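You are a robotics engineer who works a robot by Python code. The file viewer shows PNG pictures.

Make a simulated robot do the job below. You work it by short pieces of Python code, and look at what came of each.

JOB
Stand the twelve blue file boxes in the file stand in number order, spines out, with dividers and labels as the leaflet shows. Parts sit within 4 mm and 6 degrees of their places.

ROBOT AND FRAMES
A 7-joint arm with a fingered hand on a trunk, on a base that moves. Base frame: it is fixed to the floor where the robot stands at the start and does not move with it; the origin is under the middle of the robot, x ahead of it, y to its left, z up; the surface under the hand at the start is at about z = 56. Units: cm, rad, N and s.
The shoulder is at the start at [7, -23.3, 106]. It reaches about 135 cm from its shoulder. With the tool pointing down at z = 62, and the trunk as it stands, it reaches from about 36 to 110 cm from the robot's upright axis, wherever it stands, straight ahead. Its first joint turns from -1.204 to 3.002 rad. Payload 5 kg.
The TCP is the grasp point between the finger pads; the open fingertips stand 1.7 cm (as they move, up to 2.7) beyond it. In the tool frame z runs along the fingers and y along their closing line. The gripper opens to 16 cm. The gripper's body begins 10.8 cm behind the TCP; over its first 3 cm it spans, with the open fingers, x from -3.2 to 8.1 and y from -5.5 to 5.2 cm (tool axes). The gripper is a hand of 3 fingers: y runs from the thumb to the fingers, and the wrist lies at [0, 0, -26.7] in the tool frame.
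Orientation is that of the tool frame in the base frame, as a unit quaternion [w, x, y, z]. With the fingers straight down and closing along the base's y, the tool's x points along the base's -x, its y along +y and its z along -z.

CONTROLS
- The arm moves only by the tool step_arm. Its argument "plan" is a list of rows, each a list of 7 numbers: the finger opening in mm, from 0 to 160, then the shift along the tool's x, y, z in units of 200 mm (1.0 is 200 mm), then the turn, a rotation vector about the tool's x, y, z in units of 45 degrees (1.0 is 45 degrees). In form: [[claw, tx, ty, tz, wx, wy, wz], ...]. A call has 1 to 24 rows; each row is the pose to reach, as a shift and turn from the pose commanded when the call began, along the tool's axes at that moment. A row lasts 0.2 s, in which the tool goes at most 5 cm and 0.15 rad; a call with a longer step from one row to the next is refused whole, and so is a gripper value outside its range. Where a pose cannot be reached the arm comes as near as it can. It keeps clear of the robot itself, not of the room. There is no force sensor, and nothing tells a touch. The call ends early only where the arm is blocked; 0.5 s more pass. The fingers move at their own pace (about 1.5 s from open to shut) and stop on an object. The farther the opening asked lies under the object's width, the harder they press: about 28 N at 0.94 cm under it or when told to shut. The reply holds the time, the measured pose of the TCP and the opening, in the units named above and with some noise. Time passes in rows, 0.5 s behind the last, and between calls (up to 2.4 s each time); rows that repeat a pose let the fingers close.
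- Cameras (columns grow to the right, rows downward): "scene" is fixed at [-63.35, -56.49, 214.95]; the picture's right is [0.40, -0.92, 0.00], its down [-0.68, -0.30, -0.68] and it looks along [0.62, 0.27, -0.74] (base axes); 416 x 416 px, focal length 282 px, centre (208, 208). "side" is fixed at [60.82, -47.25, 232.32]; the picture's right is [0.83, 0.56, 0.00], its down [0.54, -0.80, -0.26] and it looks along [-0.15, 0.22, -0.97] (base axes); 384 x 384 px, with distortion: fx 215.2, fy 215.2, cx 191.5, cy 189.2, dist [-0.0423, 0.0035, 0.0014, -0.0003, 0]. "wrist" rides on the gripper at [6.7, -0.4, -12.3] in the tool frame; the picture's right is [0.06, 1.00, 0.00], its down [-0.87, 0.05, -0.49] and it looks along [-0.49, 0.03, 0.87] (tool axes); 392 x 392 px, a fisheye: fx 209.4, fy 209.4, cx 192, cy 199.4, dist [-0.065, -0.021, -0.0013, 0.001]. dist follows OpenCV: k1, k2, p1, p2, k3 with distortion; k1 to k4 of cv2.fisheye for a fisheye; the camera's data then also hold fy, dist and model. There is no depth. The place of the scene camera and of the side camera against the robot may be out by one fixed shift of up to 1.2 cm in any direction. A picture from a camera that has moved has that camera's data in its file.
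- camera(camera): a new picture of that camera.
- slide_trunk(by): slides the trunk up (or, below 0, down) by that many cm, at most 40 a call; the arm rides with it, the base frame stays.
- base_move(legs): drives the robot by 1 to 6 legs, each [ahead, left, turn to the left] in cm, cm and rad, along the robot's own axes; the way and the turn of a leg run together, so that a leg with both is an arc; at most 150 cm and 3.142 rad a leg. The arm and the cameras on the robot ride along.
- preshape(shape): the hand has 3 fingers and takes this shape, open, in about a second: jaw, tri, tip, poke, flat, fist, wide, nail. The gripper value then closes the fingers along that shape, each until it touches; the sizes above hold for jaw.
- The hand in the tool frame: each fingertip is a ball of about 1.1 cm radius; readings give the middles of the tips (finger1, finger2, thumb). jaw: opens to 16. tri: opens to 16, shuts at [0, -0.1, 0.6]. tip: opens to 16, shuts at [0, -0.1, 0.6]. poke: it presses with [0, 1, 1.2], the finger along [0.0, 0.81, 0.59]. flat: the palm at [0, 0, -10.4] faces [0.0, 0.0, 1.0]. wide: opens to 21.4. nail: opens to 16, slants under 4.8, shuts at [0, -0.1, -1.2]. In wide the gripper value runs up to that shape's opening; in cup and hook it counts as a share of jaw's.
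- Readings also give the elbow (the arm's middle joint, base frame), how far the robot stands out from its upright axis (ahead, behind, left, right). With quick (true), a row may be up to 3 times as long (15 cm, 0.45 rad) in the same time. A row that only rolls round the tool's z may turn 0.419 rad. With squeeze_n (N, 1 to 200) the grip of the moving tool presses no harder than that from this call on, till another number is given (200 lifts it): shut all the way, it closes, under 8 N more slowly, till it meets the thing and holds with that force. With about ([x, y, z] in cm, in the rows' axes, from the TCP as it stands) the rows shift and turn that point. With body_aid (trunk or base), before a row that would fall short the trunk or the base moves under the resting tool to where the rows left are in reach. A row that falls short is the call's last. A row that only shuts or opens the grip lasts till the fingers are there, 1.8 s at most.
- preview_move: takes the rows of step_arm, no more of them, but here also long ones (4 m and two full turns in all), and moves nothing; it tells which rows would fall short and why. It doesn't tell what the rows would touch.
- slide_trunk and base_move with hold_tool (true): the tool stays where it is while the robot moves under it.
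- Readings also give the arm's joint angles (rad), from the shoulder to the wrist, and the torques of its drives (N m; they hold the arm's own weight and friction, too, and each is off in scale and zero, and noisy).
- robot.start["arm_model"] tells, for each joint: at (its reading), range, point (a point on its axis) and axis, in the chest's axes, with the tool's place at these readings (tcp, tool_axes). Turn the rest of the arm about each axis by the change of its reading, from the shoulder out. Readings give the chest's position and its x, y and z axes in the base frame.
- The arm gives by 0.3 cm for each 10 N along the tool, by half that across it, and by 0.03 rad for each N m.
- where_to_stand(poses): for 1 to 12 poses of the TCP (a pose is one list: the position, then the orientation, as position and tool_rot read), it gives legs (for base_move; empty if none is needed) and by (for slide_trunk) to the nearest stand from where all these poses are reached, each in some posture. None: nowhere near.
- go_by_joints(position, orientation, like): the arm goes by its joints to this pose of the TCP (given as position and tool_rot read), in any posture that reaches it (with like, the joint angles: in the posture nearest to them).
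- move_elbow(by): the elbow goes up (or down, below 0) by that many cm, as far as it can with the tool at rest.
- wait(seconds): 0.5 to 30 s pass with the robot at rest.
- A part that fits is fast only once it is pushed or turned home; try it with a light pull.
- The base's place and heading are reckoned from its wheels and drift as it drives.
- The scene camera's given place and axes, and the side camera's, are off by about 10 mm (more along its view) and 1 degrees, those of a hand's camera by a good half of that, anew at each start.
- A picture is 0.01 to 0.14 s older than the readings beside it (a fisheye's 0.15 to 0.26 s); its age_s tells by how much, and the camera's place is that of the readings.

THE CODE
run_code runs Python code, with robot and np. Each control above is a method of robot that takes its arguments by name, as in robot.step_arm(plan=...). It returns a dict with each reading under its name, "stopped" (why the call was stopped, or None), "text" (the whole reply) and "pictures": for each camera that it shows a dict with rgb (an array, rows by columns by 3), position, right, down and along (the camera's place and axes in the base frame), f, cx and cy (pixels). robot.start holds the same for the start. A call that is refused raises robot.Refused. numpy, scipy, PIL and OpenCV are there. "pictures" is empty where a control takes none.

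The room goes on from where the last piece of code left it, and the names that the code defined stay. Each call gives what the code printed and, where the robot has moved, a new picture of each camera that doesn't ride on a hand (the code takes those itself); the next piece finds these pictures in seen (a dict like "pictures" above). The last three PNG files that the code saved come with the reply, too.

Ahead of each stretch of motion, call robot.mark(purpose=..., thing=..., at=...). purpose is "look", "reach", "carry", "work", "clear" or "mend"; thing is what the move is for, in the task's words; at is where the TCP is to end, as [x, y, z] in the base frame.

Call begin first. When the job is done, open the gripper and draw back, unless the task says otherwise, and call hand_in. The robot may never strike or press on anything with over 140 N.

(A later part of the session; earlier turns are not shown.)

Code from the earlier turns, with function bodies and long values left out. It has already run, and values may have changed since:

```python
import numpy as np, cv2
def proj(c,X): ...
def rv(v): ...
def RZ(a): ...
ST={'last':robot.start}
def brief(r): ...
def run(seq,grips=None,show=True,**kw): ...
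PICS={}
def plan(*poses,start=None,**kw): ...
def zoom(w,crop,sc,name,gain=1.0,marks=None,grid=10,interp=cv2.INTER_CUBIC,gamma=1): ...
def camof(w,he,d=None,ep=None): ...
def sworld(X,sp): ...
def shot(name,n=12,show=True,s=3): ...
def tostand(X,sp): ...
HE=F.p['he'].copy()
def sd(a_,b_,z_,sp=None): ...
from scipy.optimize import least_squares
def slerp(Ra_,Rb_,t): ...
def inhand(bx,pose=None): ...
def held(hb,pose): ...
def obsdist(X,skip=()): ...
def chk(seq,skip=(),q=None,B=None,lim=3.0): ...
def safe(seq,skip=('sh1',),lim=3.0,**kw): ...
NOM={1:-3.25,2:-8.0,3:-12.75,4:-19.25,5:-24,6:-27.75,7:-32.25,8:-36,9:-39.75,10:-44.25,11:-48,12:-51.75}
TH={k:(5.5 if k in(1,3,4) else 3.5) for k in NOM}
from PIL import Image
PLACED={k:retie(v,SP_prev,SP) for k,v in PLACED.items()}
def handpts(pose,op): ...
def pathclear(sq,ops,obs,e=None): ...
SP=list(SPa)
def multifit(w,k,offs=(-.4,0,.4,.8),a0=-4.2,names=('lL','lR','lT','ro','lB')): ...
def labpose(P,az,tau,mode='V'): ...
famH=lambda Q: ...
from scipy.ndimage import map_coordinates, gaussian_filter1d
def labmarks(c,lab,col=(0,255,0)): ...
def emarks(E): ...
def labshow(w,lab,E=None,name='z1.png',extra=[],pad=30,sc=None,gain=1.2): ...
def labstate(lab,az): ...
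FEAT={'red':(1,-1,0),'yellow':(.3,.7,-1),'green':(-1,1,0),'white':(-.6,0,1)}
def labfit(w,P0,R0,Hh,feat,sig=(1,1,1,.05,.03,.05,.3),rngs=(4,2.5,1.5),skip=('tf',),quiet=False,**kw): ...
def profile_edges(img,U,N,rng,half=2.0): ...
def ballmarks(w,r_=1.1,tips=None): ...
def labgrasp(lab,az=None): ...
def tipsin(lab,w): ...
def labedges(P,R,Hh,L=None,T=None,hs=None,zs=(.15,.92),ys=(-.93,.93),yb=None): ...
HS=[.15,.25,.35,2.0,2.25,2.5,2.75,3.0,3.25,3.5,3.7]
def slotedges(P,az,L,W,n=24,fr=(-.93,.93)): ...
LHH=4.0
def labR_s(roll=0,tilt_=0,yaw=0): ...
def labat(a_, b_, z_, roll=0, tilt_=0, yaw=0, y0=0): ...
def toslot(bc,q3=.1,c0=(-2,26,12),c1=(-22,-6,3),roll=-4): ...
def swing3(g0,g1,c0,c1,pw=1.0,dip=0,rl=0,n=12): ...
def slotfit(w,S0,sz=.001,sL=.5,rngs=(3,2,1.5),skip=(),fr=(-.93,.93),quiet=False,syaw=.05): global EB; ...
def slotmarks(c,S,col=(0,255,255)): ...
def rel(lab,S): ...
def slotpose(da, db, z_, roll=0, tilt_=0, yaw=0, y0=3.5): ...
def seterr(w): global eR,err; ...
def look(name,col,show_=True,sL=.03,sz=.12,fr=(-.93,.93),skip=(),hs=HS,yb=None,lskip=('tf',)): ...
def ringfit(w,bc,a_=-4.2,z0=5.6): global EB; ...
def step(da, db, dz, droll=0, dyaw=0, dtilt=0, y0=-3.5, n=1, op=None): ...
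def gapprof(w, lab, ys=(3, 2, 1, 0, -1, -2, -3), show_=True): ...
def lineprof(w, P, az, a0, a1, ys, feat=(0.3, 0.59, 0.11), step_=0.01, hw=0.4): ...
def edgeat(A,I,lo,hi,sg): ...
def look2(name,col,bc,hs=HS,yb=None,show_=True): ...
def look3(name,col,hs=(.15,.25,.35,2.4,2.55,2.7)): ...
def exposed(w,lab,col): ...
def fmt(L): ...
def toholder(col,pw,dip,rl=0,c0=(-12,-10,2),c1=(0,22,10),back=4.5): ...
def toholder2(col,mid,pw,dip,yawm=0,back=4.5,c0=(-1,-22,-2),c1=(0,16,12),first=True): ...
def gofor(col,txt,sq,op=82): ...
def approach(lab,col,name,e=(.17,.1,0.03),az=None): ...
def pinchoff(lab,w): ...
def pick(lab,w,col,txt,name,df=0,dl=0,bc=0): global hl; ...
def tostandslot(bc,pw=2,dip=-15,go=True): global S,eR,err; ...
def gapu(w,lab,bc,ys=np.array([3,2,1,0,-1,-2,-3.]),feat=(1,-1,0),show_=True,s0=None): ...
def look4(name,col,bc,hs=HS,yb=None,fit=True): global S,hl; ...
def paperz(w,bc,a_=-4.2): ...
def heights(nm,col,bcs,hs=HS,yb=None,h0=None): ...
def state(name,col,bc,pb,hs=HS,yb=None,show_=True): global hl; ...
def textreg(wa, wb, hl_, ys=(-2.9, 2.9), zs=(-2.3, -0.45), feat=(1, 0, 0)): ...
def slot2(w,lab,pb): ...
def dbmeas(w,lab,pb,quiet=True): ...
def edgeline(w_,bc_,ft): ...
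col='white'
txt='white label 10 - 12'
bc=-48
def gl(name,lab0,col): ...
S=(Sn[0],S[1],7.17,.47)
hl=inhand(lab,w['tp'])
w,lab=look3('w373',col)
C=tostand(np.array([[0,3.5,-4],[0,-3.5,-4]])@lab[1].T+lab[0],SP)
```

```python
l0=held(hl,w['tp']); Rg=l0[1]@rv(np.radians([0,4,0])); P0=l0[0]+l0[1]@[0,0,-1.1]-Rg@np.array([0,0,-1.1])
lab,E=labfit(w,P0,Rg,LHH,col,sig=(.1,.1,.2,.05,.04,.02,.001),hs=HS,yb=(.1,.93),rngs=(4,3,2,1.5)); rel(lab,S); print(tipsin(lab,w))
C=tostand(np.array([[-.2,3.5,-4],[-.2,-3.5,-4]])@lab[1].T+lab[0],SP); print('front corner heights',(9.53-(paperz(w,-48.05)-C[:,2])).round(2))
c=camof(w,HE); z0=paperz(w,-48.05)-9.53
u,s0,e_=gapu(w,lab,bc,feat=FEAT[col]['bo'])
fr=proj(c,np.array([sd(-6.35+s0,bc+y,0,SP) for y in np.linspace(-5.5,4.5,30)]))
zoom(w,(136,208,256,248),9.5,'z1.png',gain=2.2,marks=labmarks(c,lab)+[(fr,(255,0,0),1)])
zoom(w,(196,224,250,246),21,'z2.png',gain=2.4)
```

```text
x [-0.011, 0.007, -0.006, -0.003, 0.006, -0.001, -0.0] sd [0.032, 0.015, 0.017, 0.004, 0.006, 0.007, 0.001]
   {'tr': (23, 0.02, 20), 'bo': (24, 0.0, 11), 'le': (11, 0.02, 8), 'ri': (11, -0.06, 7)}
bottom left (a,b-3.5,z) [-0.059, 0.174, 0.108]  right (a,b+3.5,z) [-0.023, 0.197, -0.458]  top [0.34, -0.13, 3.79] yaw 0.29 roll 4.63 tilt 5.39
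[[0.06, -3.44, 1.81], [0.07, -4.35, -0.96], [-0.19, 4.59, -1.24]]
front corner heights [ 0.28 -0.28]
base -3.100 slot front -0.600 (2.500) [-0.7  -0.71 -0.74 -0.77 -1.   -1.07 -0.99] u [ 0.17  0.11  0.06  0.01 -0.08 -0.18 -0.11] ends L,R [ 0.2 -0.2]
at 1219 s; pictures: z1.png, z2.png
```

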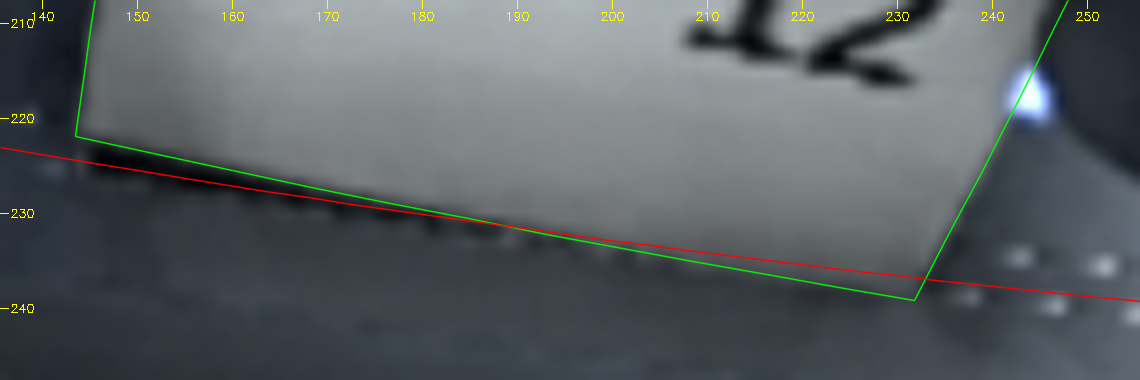

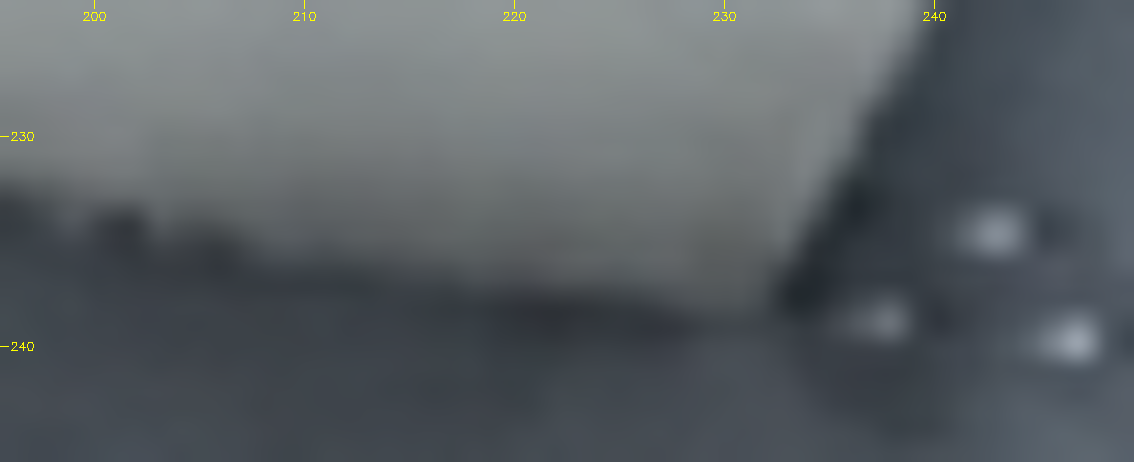

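```python
hl=inhand(lab,w['tp'])
r=run(step(-.07,-.1,-.03,dtilt=-1)+step(-.14,-.2,-.07,dtilt=-2))
w=shot('w374',show=False); x=textreg(PICS['w373'],w,hl)
l0=held(hl,w['tp']); Rg=l0[1]@rv(x[3:]); P0=l0[0]+l0[1]@([0,0,-1]+x[:3])-Rg@np.array([0,0,-1.])
lab,E=labfit(w,P0,Rg,LHH,col,sig=(.1,.1,.2,.05,.04,.02,.001),hs=(.15,.25,.35,2.4,2.55,2.7,3,3.2),yb=(.3,.93),rngs=(4,3,2,1.5)); rel(lab,S); print(tipsin(lab,w))
C=tostand(np.array([[-.2,3.5,-4],[-.2,-3.5,-4]])@lab[1].T+lab[0],SP); print('front corner heights',(9.53-(paperz(w,-48.05)-C[:,2])).round(2))
zoom(w,(130,200,256,250),9,'z1.png',gain=2.2,marks=labmarks(camof(w,HE),lab)); zoom(w,(130,200,256,250),9,'z2.png',gain=2.4)
```

```text
t 1219.7 stop None pos [83.04, 14.5, 95.82] open 6.37 q [0.864, 0.461, 0.339, 1.456, 0.243, -0.958, 1.295] elbow [19.43, 4.32, 64.67] base [-48.69, 4.1, 0.815] chest [-48.25, 3.76, 94.21]
  err [ 0.13 -0.2   0.14] [0.09 0.2  0.16]
shift [ 0.02  0.01 -0.01] turn deg [-0.16 -2.6  -0.6 ] rms 3.22
x [-0.001, 0.052, -0.005, -0.005, -0.011, -0.015, 0.0] sd [0.031, 0.02, 0.018, 0.005, 0.006, 0.008, 0.001]
   {'tr': (22, 0.0, 21), 'bo': (24, 0.01, 6), 'le': (6, 0.06, 7), 'ri': (8, 0.02, 6)}
bottom left (a,b-3.5,z) [0.214, 0.012, 0.246]  right (a,b+3.5,z) [0.074, 0.034, -0.282]  top [0.18, -0.28, 3.97] yaw -1.15 roll 4.32 tilt 0.53
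[[0.27, -3.52, 1.79], [0.15, -4.41, -0.98], [-0.35, 4.53, -1.17]]
front corner heights [-0.06 -0.59]
at 1220 s; pictures: scene, side, z1.png, z2.png
```

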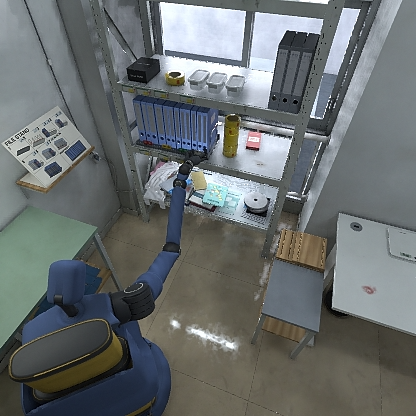

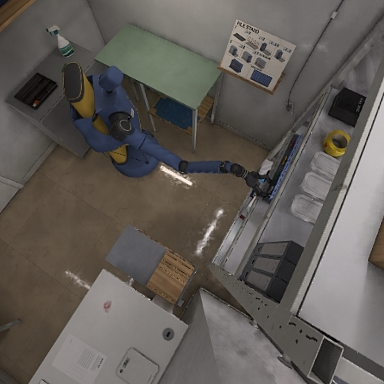

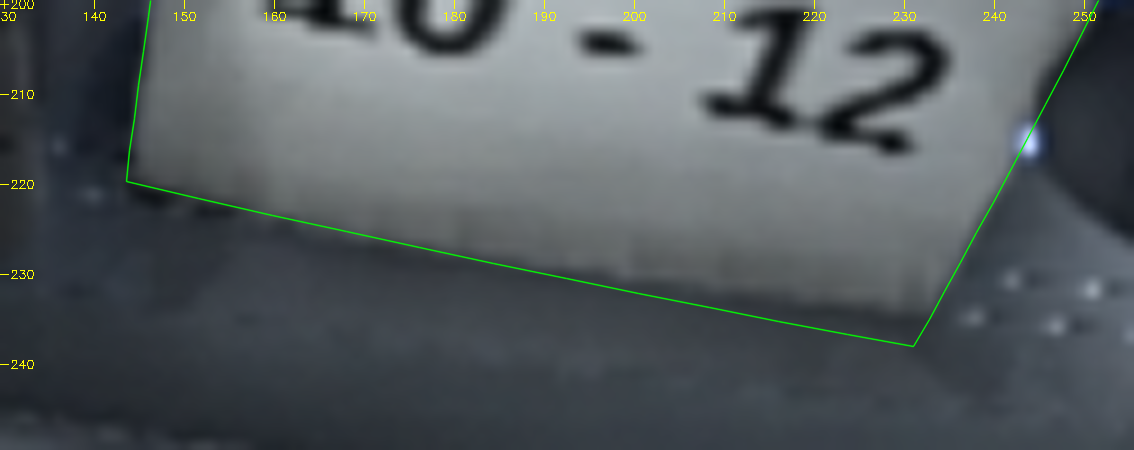

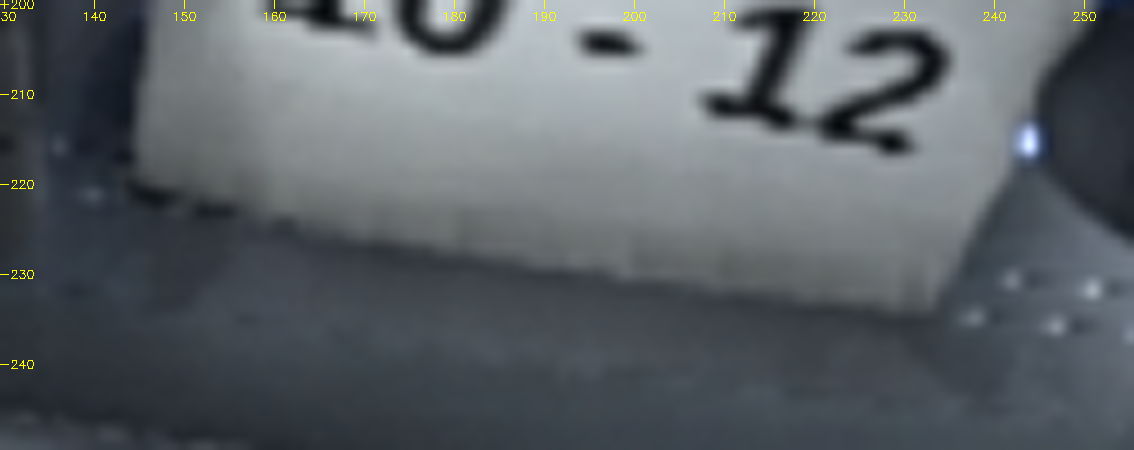

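```python
r=run(step(0,-.05,.0,droll=-1.2)+step(0,-.05,-.02,droll=-2.8)+step(0,-.04,-.08,droll=-4.5)+step(0,-.03,-.3,droll=-4.6))
w,lab=look3('w375',col); exposed(w,lab,col); textreg(PICS['w374'],w,hl); zoom(w,(130,195,256,245),9,'z2.png',gain=2.4)
```

```text
t 1220.7 stop None pos [83.02, 14.86, 95.0] open 6.37 q [0.843, 0.485, 0.297, 1.454, 0.264, -0.948, 1.26] elbow [19.41, 2.6, 64.29] base [-48.7, 4.1, 0.815] chest [-48.25, 3.77, 94.21]
  err [ 0.14 -0.12 -0.09] [ 0.21 -0.03 -0.07]
x [0.025, 0.025, -0.019, 0.006, -0.007, 0.002, 0.0] sd [0.027, 0.014, 0.015, 0.004, 0.009, 0.005, 0.001]
   {'tr': (23, 0.01, 19), 'le': (5, 0.02, 7), 'ri': (6, 0.03, 6)}
bottom left (a,b-3.5,z) [-0.033, 0.041, -0.79]  right (a,b+3.5,z) [-0.009, 0.041, -0.865]  top [0.2, -0.0, 3.17] yaw 0.19 roll 0.62 tilt 3.11
tips [[0.04, -3.46, 1.85], [0.03, -4.39, -0.92], [-0.22, 4.56, -1.25]]
exposed 3.42
shift [ 0.01  0.01 -0.  ] turn deg [-0.23  1.24 -0.2 ] rms 2.45
at 1221 s; pictures: scene, side, z1.png, z2.png
```

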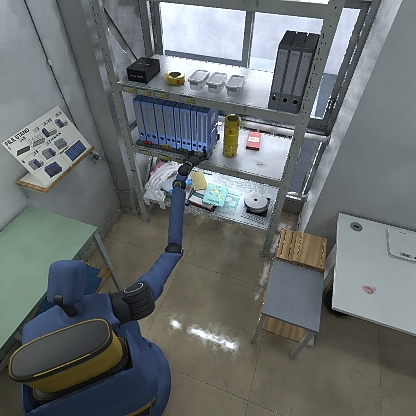

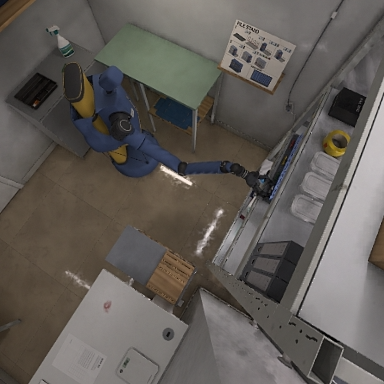

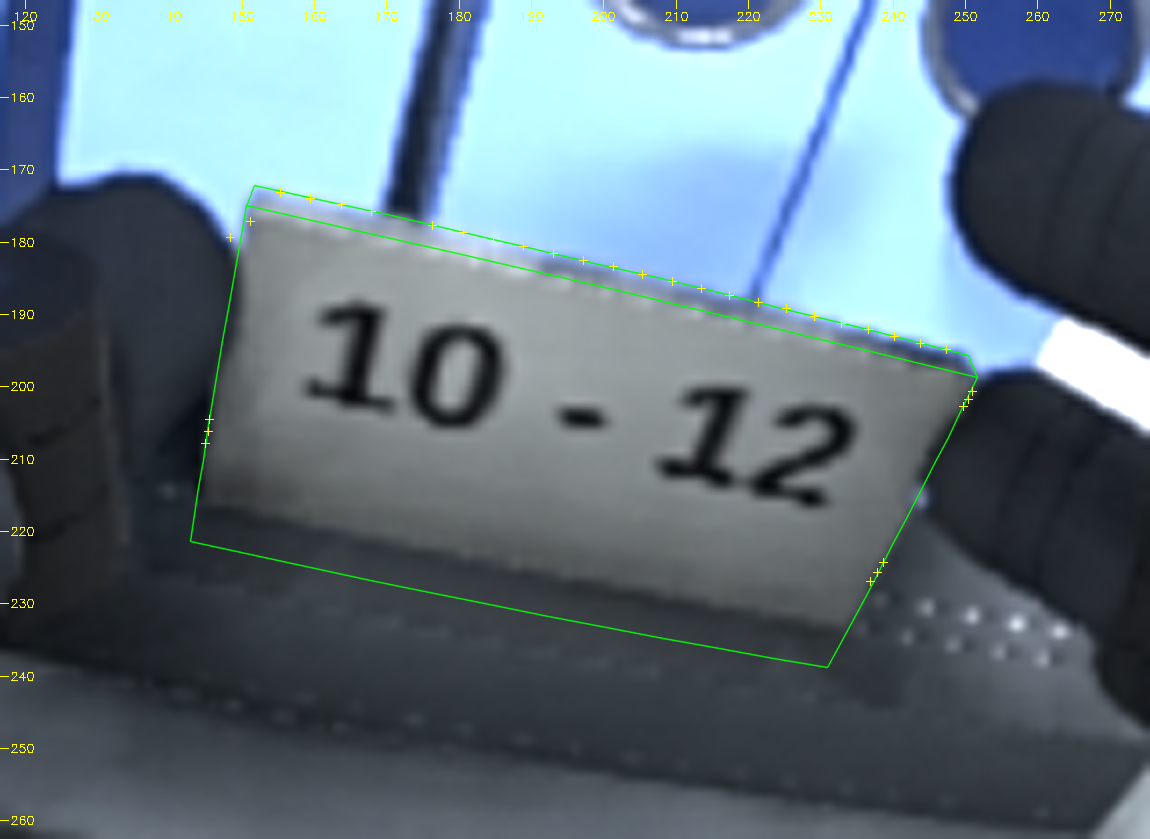

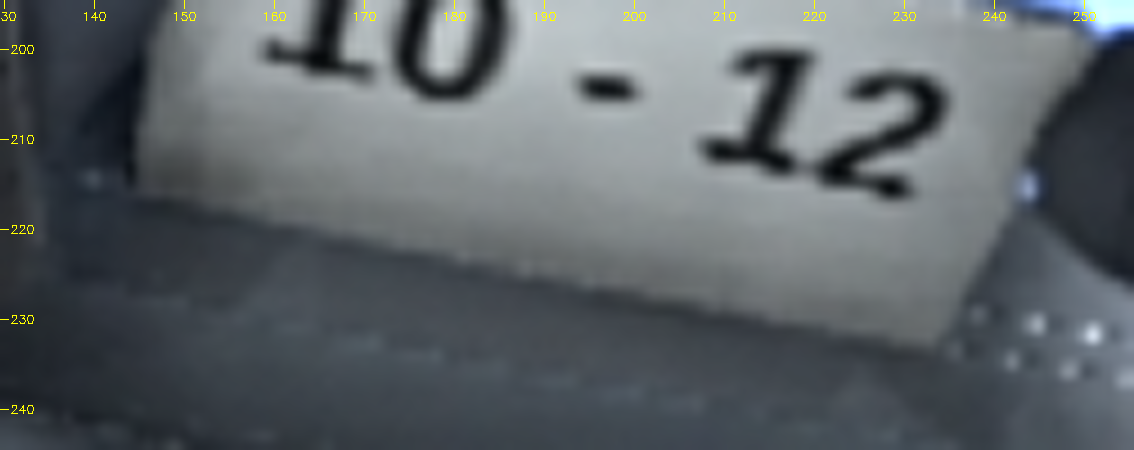

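```python
r=run(step(-.05,0,-.22,droll=-.2)+step(-.08,0,-.44,droll=-.4)+step(-.08,0,-.66,droll=-.5))
w,lab=look3('w376',col,hs=(.15,.25,.35,2.3,2.45,2.6)); exposed(w,lab,col); textreg(PICS['w375'],w,hl)
```

```text
t 1221.8 stop None pos [82.92, 14.77, 94.45] open 6.31 q [0.833, 0.483, 0.298, 1.457, 0.264, -0.941, 1.258] elbow [19.21, 2.77, 63.59] base [-48.69, 4.1, 0.815] chest [-48.28, 3.76, 94.21]
  err [ 0.12 -0.23  0.05] [ 0.32 -0.15  0.05]
x [0.048, -0.02, 0.041, 0.015, -0.004, 0.003, 0.0] sd [0.026, 0.012, 0.015, 0.003, 0.009, 0.005, 0.001]
   {'tr': (23, -0.0, 20), 'le': (6, -0.0, 5), 'ri': (5, -0.0, 5)}
bottom left (a,b-3.5,z) [-0.148, -0.074, -1.233]  right (a,b+3.5,z) [-0.112, -0.073, -1.322]  top [0.09, -0.12, 2.72] yaw 0.30 roll 0.73 tilt 3.14
tips [[0.01, -3.4, 1.82], [0.0, -4.35, -0.94], [-0.23, 4.59, -1.35]]
exposed 2.76
shift [-0.01 -0.01  0.09] turn deg [ 0.96 -1.66  0.66] rms 4.0
at 1222 s; pictures: scene, side, z1.png
```

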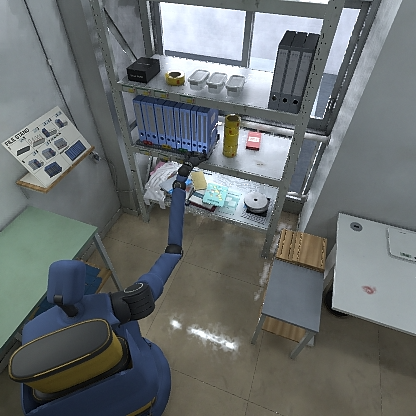

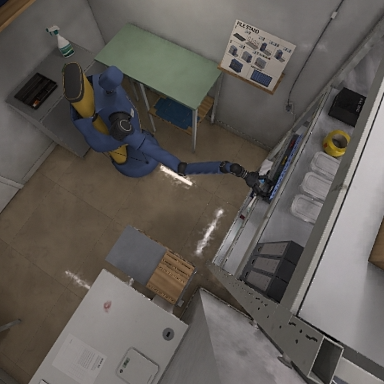

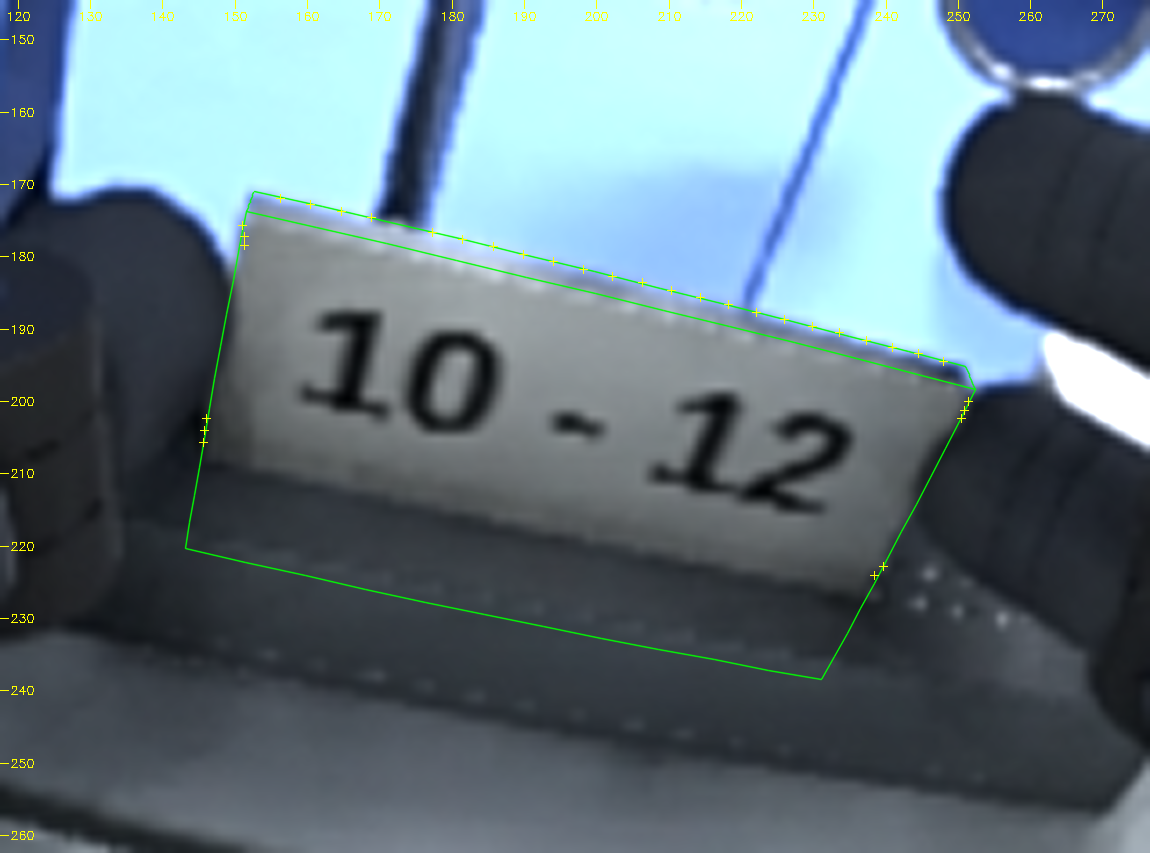

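```python
c0=ST['cmd']; A_=RZ(SP[3])
sq=[(c0[0]+[0,0,.05],c0[1])]+[(c0[0]+A_@np.array(d),c0[1]) for d in ([-.1,0,.15],[-1.5,0,.7],[-4,0,1.8])]
o=safe(sq,skip=('stack','trolley'))
robot.mark(purpose='clear',thing=txt,at=[float(x) for x in sq[-1][0]])
r=run([sq[0]],[82]); r=run(sq[1:],82)
w=shot('w377',show=False)
lab,E=labfit(w,sd(-6.3,bc,2.85,SP),RZ(SP[3]),2.85,col,sig=(.5,.5,.5,.03,.03,.03,.2),rngs=(6,4,2.5,1.5)); print(tostand(lab[0],SP),lab[2]); labstate(lab,SP[3]); labshow(w,lab,E,pad=50,gain=1.5)
zoom(w,(0,0,391,391),2.6,'z2.png',gain=1.2)
print(NOM)
```

```text
{'ok': True, 'q': array([ 0.79,  0.49,  0.3 ,  1.55,  0.29, -1.02,  1.25]), 'm': 0.89, 'cl': (6.7, 'sh1', 0)}
t 1222.9 stop None pos [82.97, 14.77, 94.41] open 8.19 q [0.834, 0.483, 0.297, 1.456, 0.264, -0.941, 1.257] elbow [19.21, 2.77, 63.59] base [-48.69, 4.1, 0.815] chest [-48.25, 3.76, 94.21]
  err [ 0.17 -0.23 -0.04] [ 0.3  -0.06  0.04]
t 1224.0 stop None pos [78.92, 14.57, 96.17] open 8.2 q [0.796, 0.492, 0.278, 1.567, 0.307, -1.026, 1.248] elbow [18.6, 1.37, 62.41] base [-48.69, 4.1, 0.815] chest [-48.27, 3.75, 94.19]
  err [ 0.1  -0.03 -0.03] [ 0.22 -0.08 -0.03]
x [-0.302, -0.058, -0.012, 0.01, 0.048, 0.002, -0.043] sd [0.084, 0.023, 0.044, 0.01, 0.028, 0.016, 0.038]
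   {'tr': (23, -0.01, 23), 'bo': (24, 0.05, 6), 'le': (10, -0.01, 8), 'ri': (8, -0.11, 8)}
[[ -6.6  -48.06   2.84]] 2.8068929292181926
top centre [83.62 14.66 94.84] yaw 0.09 roll(left end up) 0.56 tilt(top back) 2.73 h 2.81
{1: -3.25, 2: -8.0, 3: -12.75, 4: -19.25, 5: -24, 6: -27.75, 7: -32.25, 8: -36, 9: -39.75, 10: -44.25, 11: -48, 12: -51.75}
at 1224 s; pictures: scene, side, z1.png, z2.png
```

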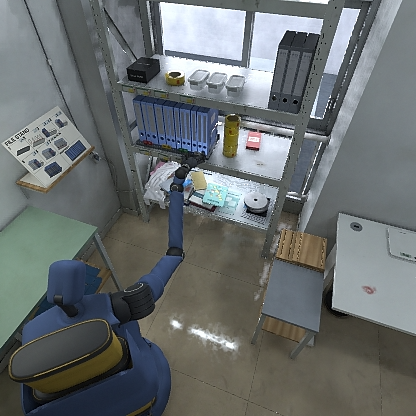

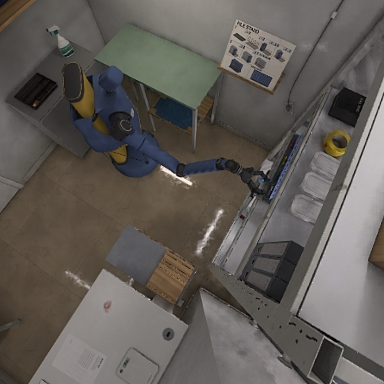

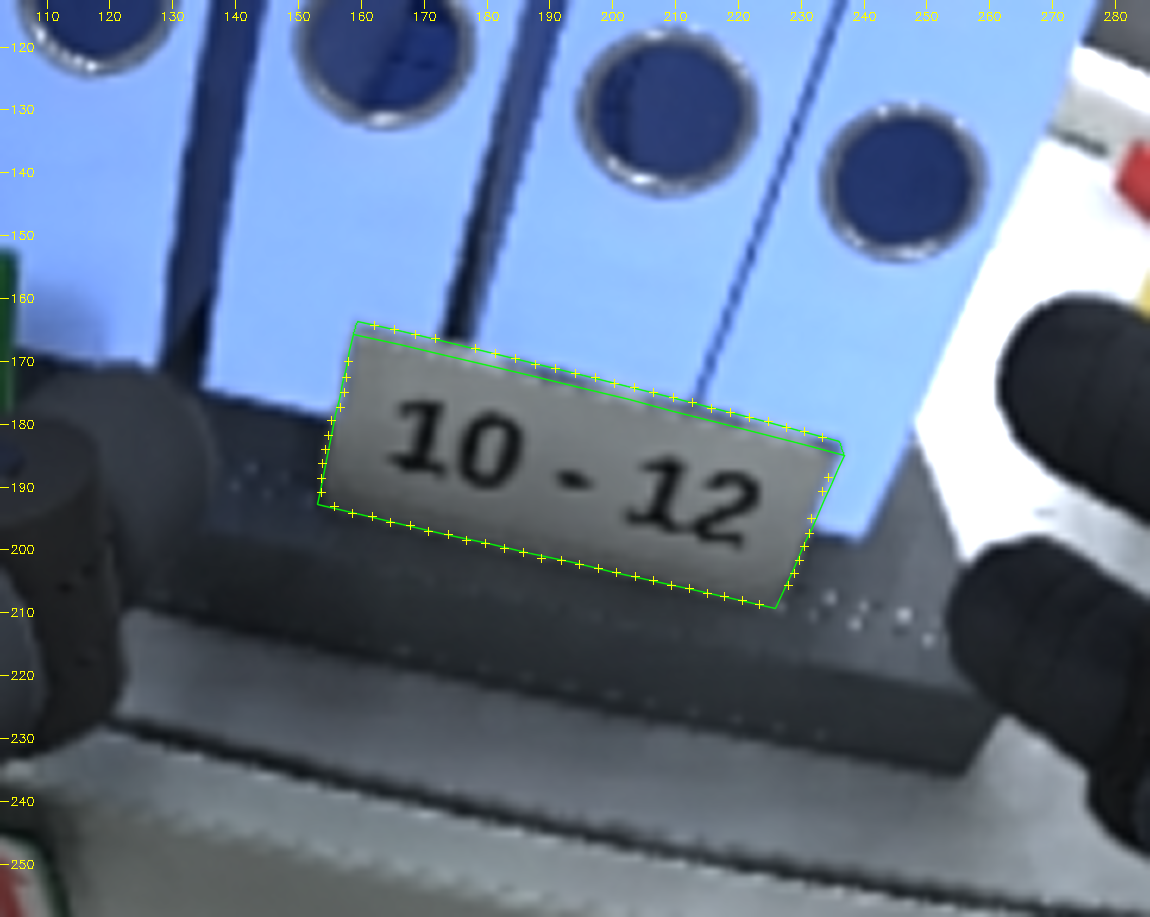

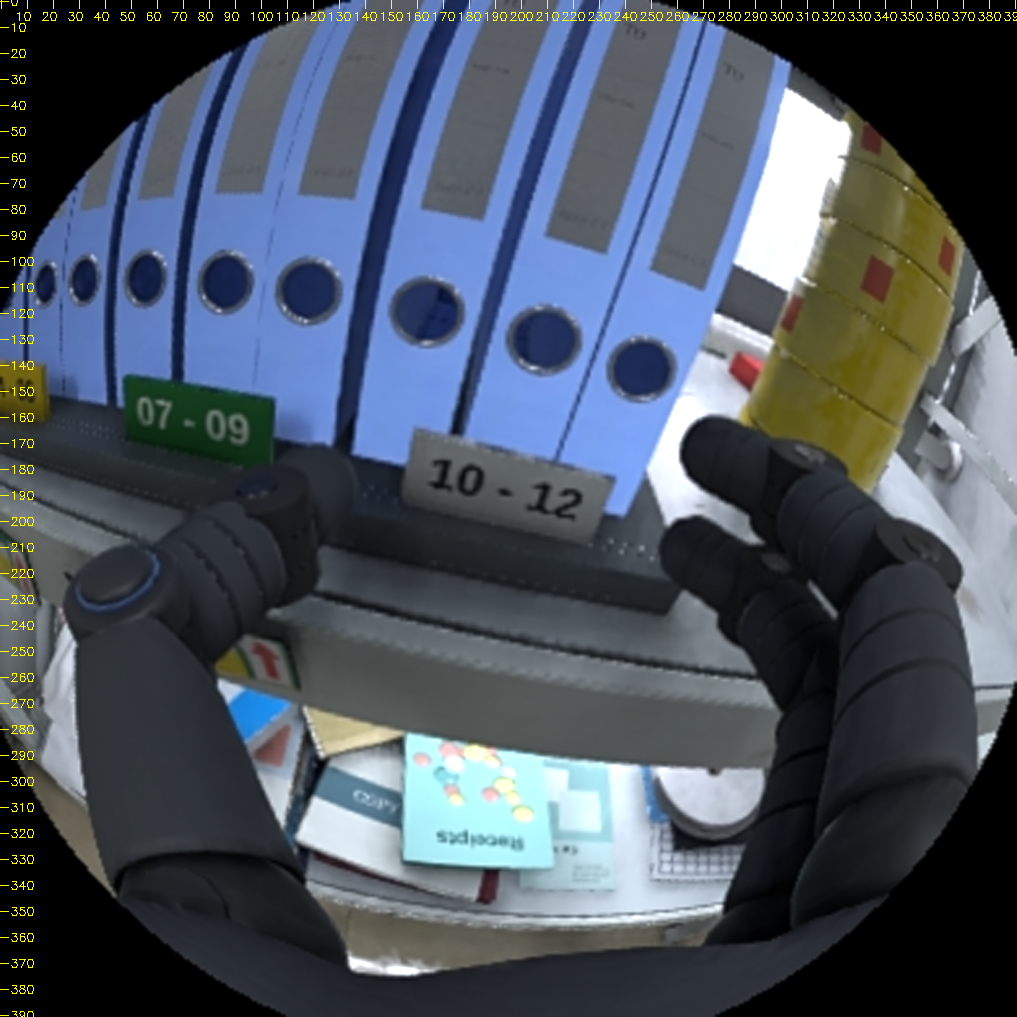

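```python
def endpose(a_,b_,z_,pt,yaw=0):
    R=labpose(sd(a_,b_,z_,SP),SP[3]+np.radians(yaw),pt,'H')[1]; return (sd(a_,b_,z_,SP),R)
for a_,b_,z_,pt in [(-24,-30,15,10),(-26,-32,15,10),(-22,-30,16,12)]:
    g=endpose(a_,b_,z_,pt); sq=plan((sd(-16,-44,8,SP),slerp(ST['cmd'][1],g[1],.3)),g); o=chk(sq,('stack','trolley'))
    print(len(sq),min(obsdist(handpts(p_,160)[0],('stack','trolley'))[0] for p_ in sq[1:])); pathclear(sq,120,list(PLACED.values()),np.zeros(3))
```

```text
{'ok': True, 'q': array([ 1.03,  0.7 , -0.42,  1.67,  0.86, -1.42,  1.31]), 'm': 0.59, 'cl': (13.0, 'sh1', 0)}
7 8.0
hand clear [6.8, 9.6, 12.1, 14.3, 16.2, 17.2, 17.7]
{'ok': True, 'q': array([ 1.01,  0.76, -0.43,  1.75,  0.83, -1.47,  1.38]), 'm': 0.54, 'cl': (12.9, 'sh1', 0)}
7 7.9
hand clear [6.7, 9.5, 12.2, 14.8, 17.3, 18.9, 19.7]
{'ok': True, 'q': array([ 1.06,  0.66, -0.37,  1.61,  0.79, -1.42,  1.31]), 'm': 0.59, 'cl': (13.0, 'sh1', 0)}
7 7.9
hand clear [6.8, 9.5, 11.7, 13.5, 14.8, 15.4, 15.6]
at 1224 s; pictures: none, as the robot has not moved
```

```python
g=endpose(-24,-30,15,10); sq=plan((sd(-16,-44,8,SP),slerp(ST['cmd'][1],g[1],.3)),g); o=safe(sq,skip=('stack','trolley'))
robot.mark(purpose='clear',thing='file stand',at=[float(x) for x in g[0]])
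r=run(sq,list(np.linspace(90,160,len(sq))))
w=shot('w378',show=False)
zoom(w,(20,0,380,260),3.2,'z1.png',gain=1.4,grid=20)
```

```text
{'ok': True, 'q': array([ 1.03,  0.7 , -0.42,  1.67,  0.86, -1.42,  1.31]), 'm': 0.59, 'cl': (13.0, 'sh1', 0)}
t 1225.9 stop None pos [64.63, 30.7, 107.42] open 16.0 q [1.073, 0.709, -0.469, 1.674, 0.922, -1.442, 1.276] elbow [25.83, -2.1, 76.23] base [-48.69, 4.09, 0.815] chest [-48.23, 4.04, 94.15]
  err [ 0.13 -0.18  0.42] [0.09 0.18 0.02]
at 1226 s; pictures: scene, side, z1.png
```

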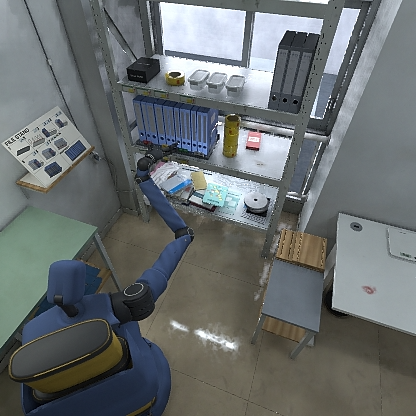

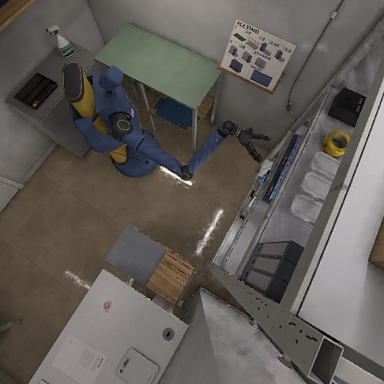

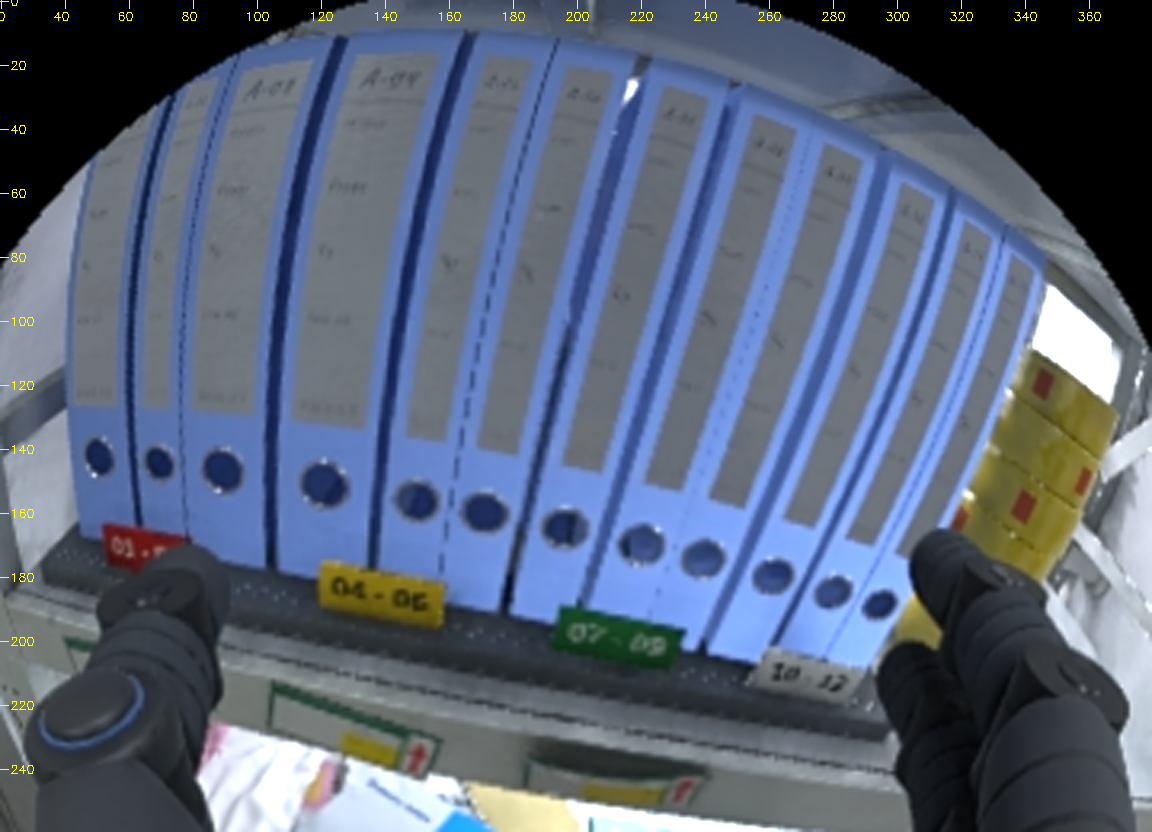

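```python
w=shot('w379',n=30,show=False); c=camof(w,HE)
def rectrow(w,a_,b0,b1,z0,z1,s):
    c=camof(w,HE); bb,zz=np.meshgrid(np.arange(b0,b1,-1/s),np.arange(z1,z0,-1/s)); U=proj(c,sworld(np.c_[np.full(bb.size,a_),bb.ravel(),zz.ravel()],SP)).astype(np.float32).reshape(*bb.shape,2)
    return cv2.remap(np.asarray(w['rgb'],np.float32),U[...,0],U[...,1],cv2.INTER_CUBIC)
s=19; im=np.ascontiguousarray(np.clip(rectrow(w,-4.2,3,-57,-4,34,s)*1.4,0,255).astype(np.uint8))
for k in NOM:
    for e in (-1,1):
        x=int(round((3-(NOM[k]+e*TH[k]/2))*s)); cv2.line(im,(x,int((34-8)*s)),(x,int((34-6.8)*s)),(255,0,0),1); cv2.line(im,(x,int((34-32.6)*s)),(x,int((34-31.4)*s)),(255,0,0),1)
Image.fromarray(im).save('z1.png')
top=rectrow(w,-4.2,3,-57,25.5,31.5,40).mean(2); top=np.clip((top-np.percentile(top[top>20],2))*4.5,0,255).astype(np.uint8)
Image.fromarray(np.vstack([top[:,:1200],top[:,1200:2400]])).save('z2.png')
for k in range(1,13):
    try: print(k,TH[k],[tuple(float(v) for v in t) for t in multifit(w,k,offs=(-.2,.2),names=('lL','lR','ro','lB') if k<3 else ('lL','lR','lT','ro','lB'))])
    except Exception as e: print(k,'fit failed',e)
```

```text
1 5.5 [(-8.26, -3.33, -3.4), (-7.26, -2.37, -2.68)]
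2 3.5 [(-5.06, -0.52, -0.49), (-11.23, -4.46, -4.37)]
3 5.5 [(-4.94, -0.02, -0.89), (-4.82, -0.04, -0.08)]
4 5.5 [(-4.94, -0.48, -0.5), (-4.83, 0.28, 0.25)]
5 3.5 [(-4.04, 0.08, 0.04), (-4.04, 0.07, 0.04)]
6 3.5 [(-3.89, 0.17, 0.18), (-3.89, 0.17, 0.18)]
7 3.5 [(-3.92, -0.27, -0.41), (-3.94, 0.44, 0.36)]
8 3.5 [(-3.82, -0.16, -0.1), (-3.82, -0.16, -0.1)]
9 3.5 [(-3.77, 0.0, 0.08), (-3.77, 0.01, 0.08)]
10 3.5 [(-3.71, 0.09, 0.12), (-3.71, 0.11, 0.12)]
11 3.5 [(-3.72, -0.37, -0.3), (-3.72, -0.37, -0.3)]
12 3.5 [(-3.92, -0.35, -0.04), (-3.92, -0.35, -0.04)]
at 1226 s; pictures: z1.png, z2.png
```

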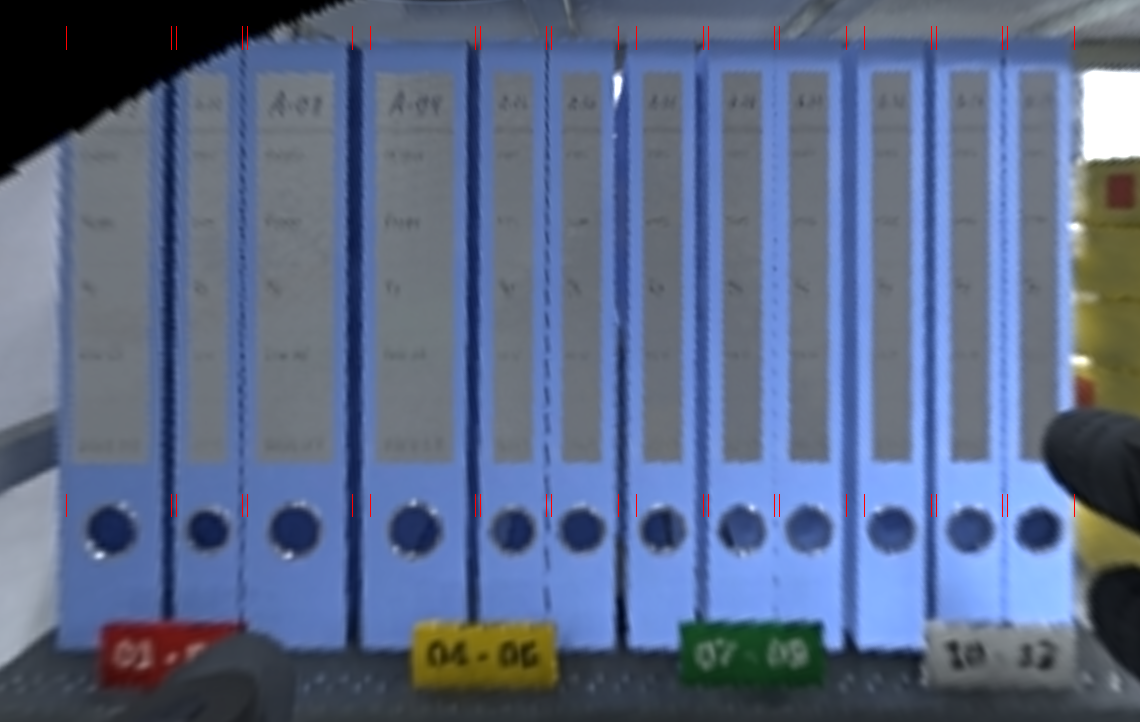

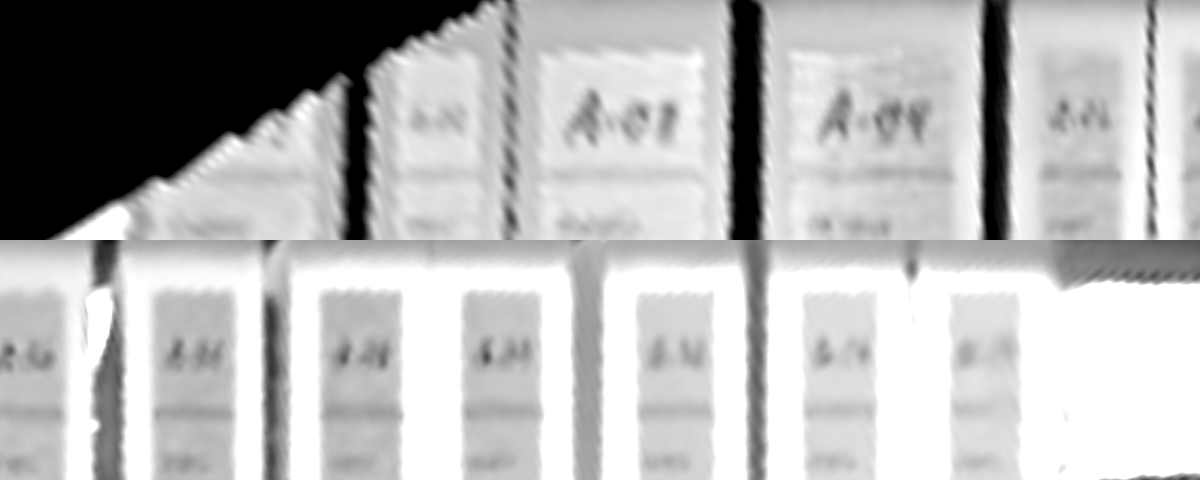

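```python
def ringfit(w,b0,a_=-4.2):
    c=camof(w,HE); img=np.asarray(w['rgb'],np.float32)@np.array([0,0,1],np.float32); th=np.linspace(0,2*np.pi,48,endpoint=False); rr=np.arange(1.0,1.9,.01); x=np.array([b0,5.75])
    for it in range(5):
        pts=[]
        for t in th:
            X=np.c_[np.full(len(rr),a_),x[0]+rr*np.cos(t),x[1]+rr*np.sin(t)]; U=proj(c,sworld(X,SP)); I=map_coordinates(img,[U[:,1],U[:,0]],order=3); g=np.gradient(I); j=g.argmax()
            if 3<j<len(rr)-4 and g[j]>.5: pts.append(X[j,1:])
        pts=np.array(pts); o=least_squares(lambda y:np.hypot(*(pts-y[:2]).T)-y[2],[x[0],x[1],1.3],loss='cauchy',f_scale=.04); x=o.x[:2]
    return o.x,len(pts)
def edges_b(w,b0,z_,half,sgn,a_=-4.2,rng=.45):
    c=camof(w,HE); img=np.asarray(w['rgb'],np.float32)@np.array([0,0,1],np.float32); out=[]
    for e in (1,-1):
        Bs=np.arange(b0+e*half-rng-.1,b0+e*half+rng+.1,.01); bb,zz=np.meshgrid(Bs,np.linspace(z_-.8,z_+.8,17),indexing='ij'); U=proj(c,sworld(np.c_[np.full(bb.size,a_),bb.ravel(),zz.ravel()],SP))
        I=map_coordinates(img,[U[:,1],U[:,0]],order=3).reshape(bb.shape).mean(1); g=np.gradient(I)*e*sgn; j=g[10:-10].argmax()+10; out.append(Bs[j])
    return out
for nm,cl,bc_,ks in (('w323','red',-8,(1,2,3)),('w336','yellow',-23,(4,5,6)),('w361','green',-36,(7,8,9)),('w377','white',-48,(10,11,12))):
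    w_=PICS[nm]; l_,E=labfit(w_,sd(-6.5,bc_,2.85,SP),RZ(SP[3]),2.83,cl,sig=(.5,.5,.5,.03,.03,.03,.05),rngs=(6,4,2.5,1.5),quiet=True); s_=tostand(l_[0],SP)[0]; db=s_[1]-bc_; ap=s_[0]+2.15
    print(nm,'label at',s_.round(2),'exposed %.2f'%l_[2]); labstate(l_,SP[3])
    for k in ks:
        x,n=ringfit(w_,NOM[k]+db+.1,ap); pe=edges_b(w_,x[0],11.0,TH[k]/2-.72,1,ap)
        print('   box',k,'ring off %+.2f z %.2f r %.2f n %d'%(x[0]-db-NOM[k],x[1],x[2],n),' paper off %+.2f width %.2f'%(np.mean(pe)-db-NOM[k],pe[0]-pe[1]))
```

```text
w323 label at [-6.34 -7.84  2.76] exposed 2.84
top centre [79.85 54.7  94.76] yaw 0.19 roll(left end up) 0.36 tilt(top back) 1.14 h 2.84
   box 1 ring off +0.15 z 6.14 r 1.28 n 48  paper off +0.17 width 3.93
   box 2 ring off -0.17 z 6.02 r 1.26 n 44  paper off -0.15 width 2.09
   box 3 ring off -0.03 z 6.19 r 1.31 n 48  paper off +0.02 width 4.11
w336 label at [ -6.54 -23.01   2.89] exposed 2.82
top centre [81.17 39.59 94.88] yaw -0.03 roll(left end up) 0.40 tilt(top back) 1.25 h 2.82
   box 4 ring off +0.32 z 6.24 r 1.49 n 48  paper off +0.31 width 4.08
   box 5 ring off -0.09 z 6.20 r 1.27 n 37  paper off -0.11 width 2.08
   box 6 ring off +0.04 z 6.25 r 1.30 n 45  paper off +0.03 width 2.10
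w361 label at [ -6.59 -36.13   2.79] exposed 2.81
top centre [82.44 26.52 94.79] yaw 0.10 roll(left end up) 0.24 tilt(top back) 1.78 h 2.81
   box 7 ring off +0.35 z 6.18 r 1.30 n 46  paper off +0.35 width 2.10
   box 8 ring off -0.10 z 6.17 r 1.30 n 46  paper off -0.11 width 2.11
   box 9 ring off +0.10 z 6.16 r 1.31 n 48  paper off +0.10 width 2.12
w377 label at [ -6.61 -48.06   2.84] exposed 2.81
top centre [83.61 14.65 94.84] yaw 0.14 roll(left end up) 0.58 tilt(top back) 2.36 h 2.81
   box 10 ring off +0.35 z 6.19 r 1.29 n 46  paper off +0.35 width 2.08
   box 11 ring off +0.02 z 6.19 r 1.29 n 43  paper off +0.01 width 2.11
   box 12 ring off +0.14 z 6.19 r 1.30 n 45  paper off +0.15 width 2.09
at 1226 s; pictures: none, as the robot has not moved
```

```python
def avg(cam,n=8): return np.mean([np.asarray(robot.camera(camera=cam)['pictures'][cam]['rgb'],np.float32) for _ in range(n)],0)
for cam,nm in (('scene','z1.png'),('side','z2.png')):
    A=np.asarray(robot.start['pictures'][cam]['rgb'],np.float32); B=avg(cam); B*=A.mean()/B.mean()
    D=np.abs(cv2.GaussianBlur(A,(0,0),.8)-cv2.GaussianBlur(B,(0,0),.8)).max(2); Dm=np.clip(D*4,0,255)[...,None].repeat(3,2)
    Image.fromarray(cv2.resize(np.clip(np.hstack([A,B,Dm]),0,255).astype(np.uint8),None,fx=1.45,fy=1.45,interpolation=cv2.INTER_CUBIC)).save(nm)
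    if cam=='scene': Bs=B
zoom(Bs,(110,80,260,180),7.5,'z3.png',gain=1.2)
```

```text
at 1226 s; pictures: z1.png, z2.png, z3.png
```

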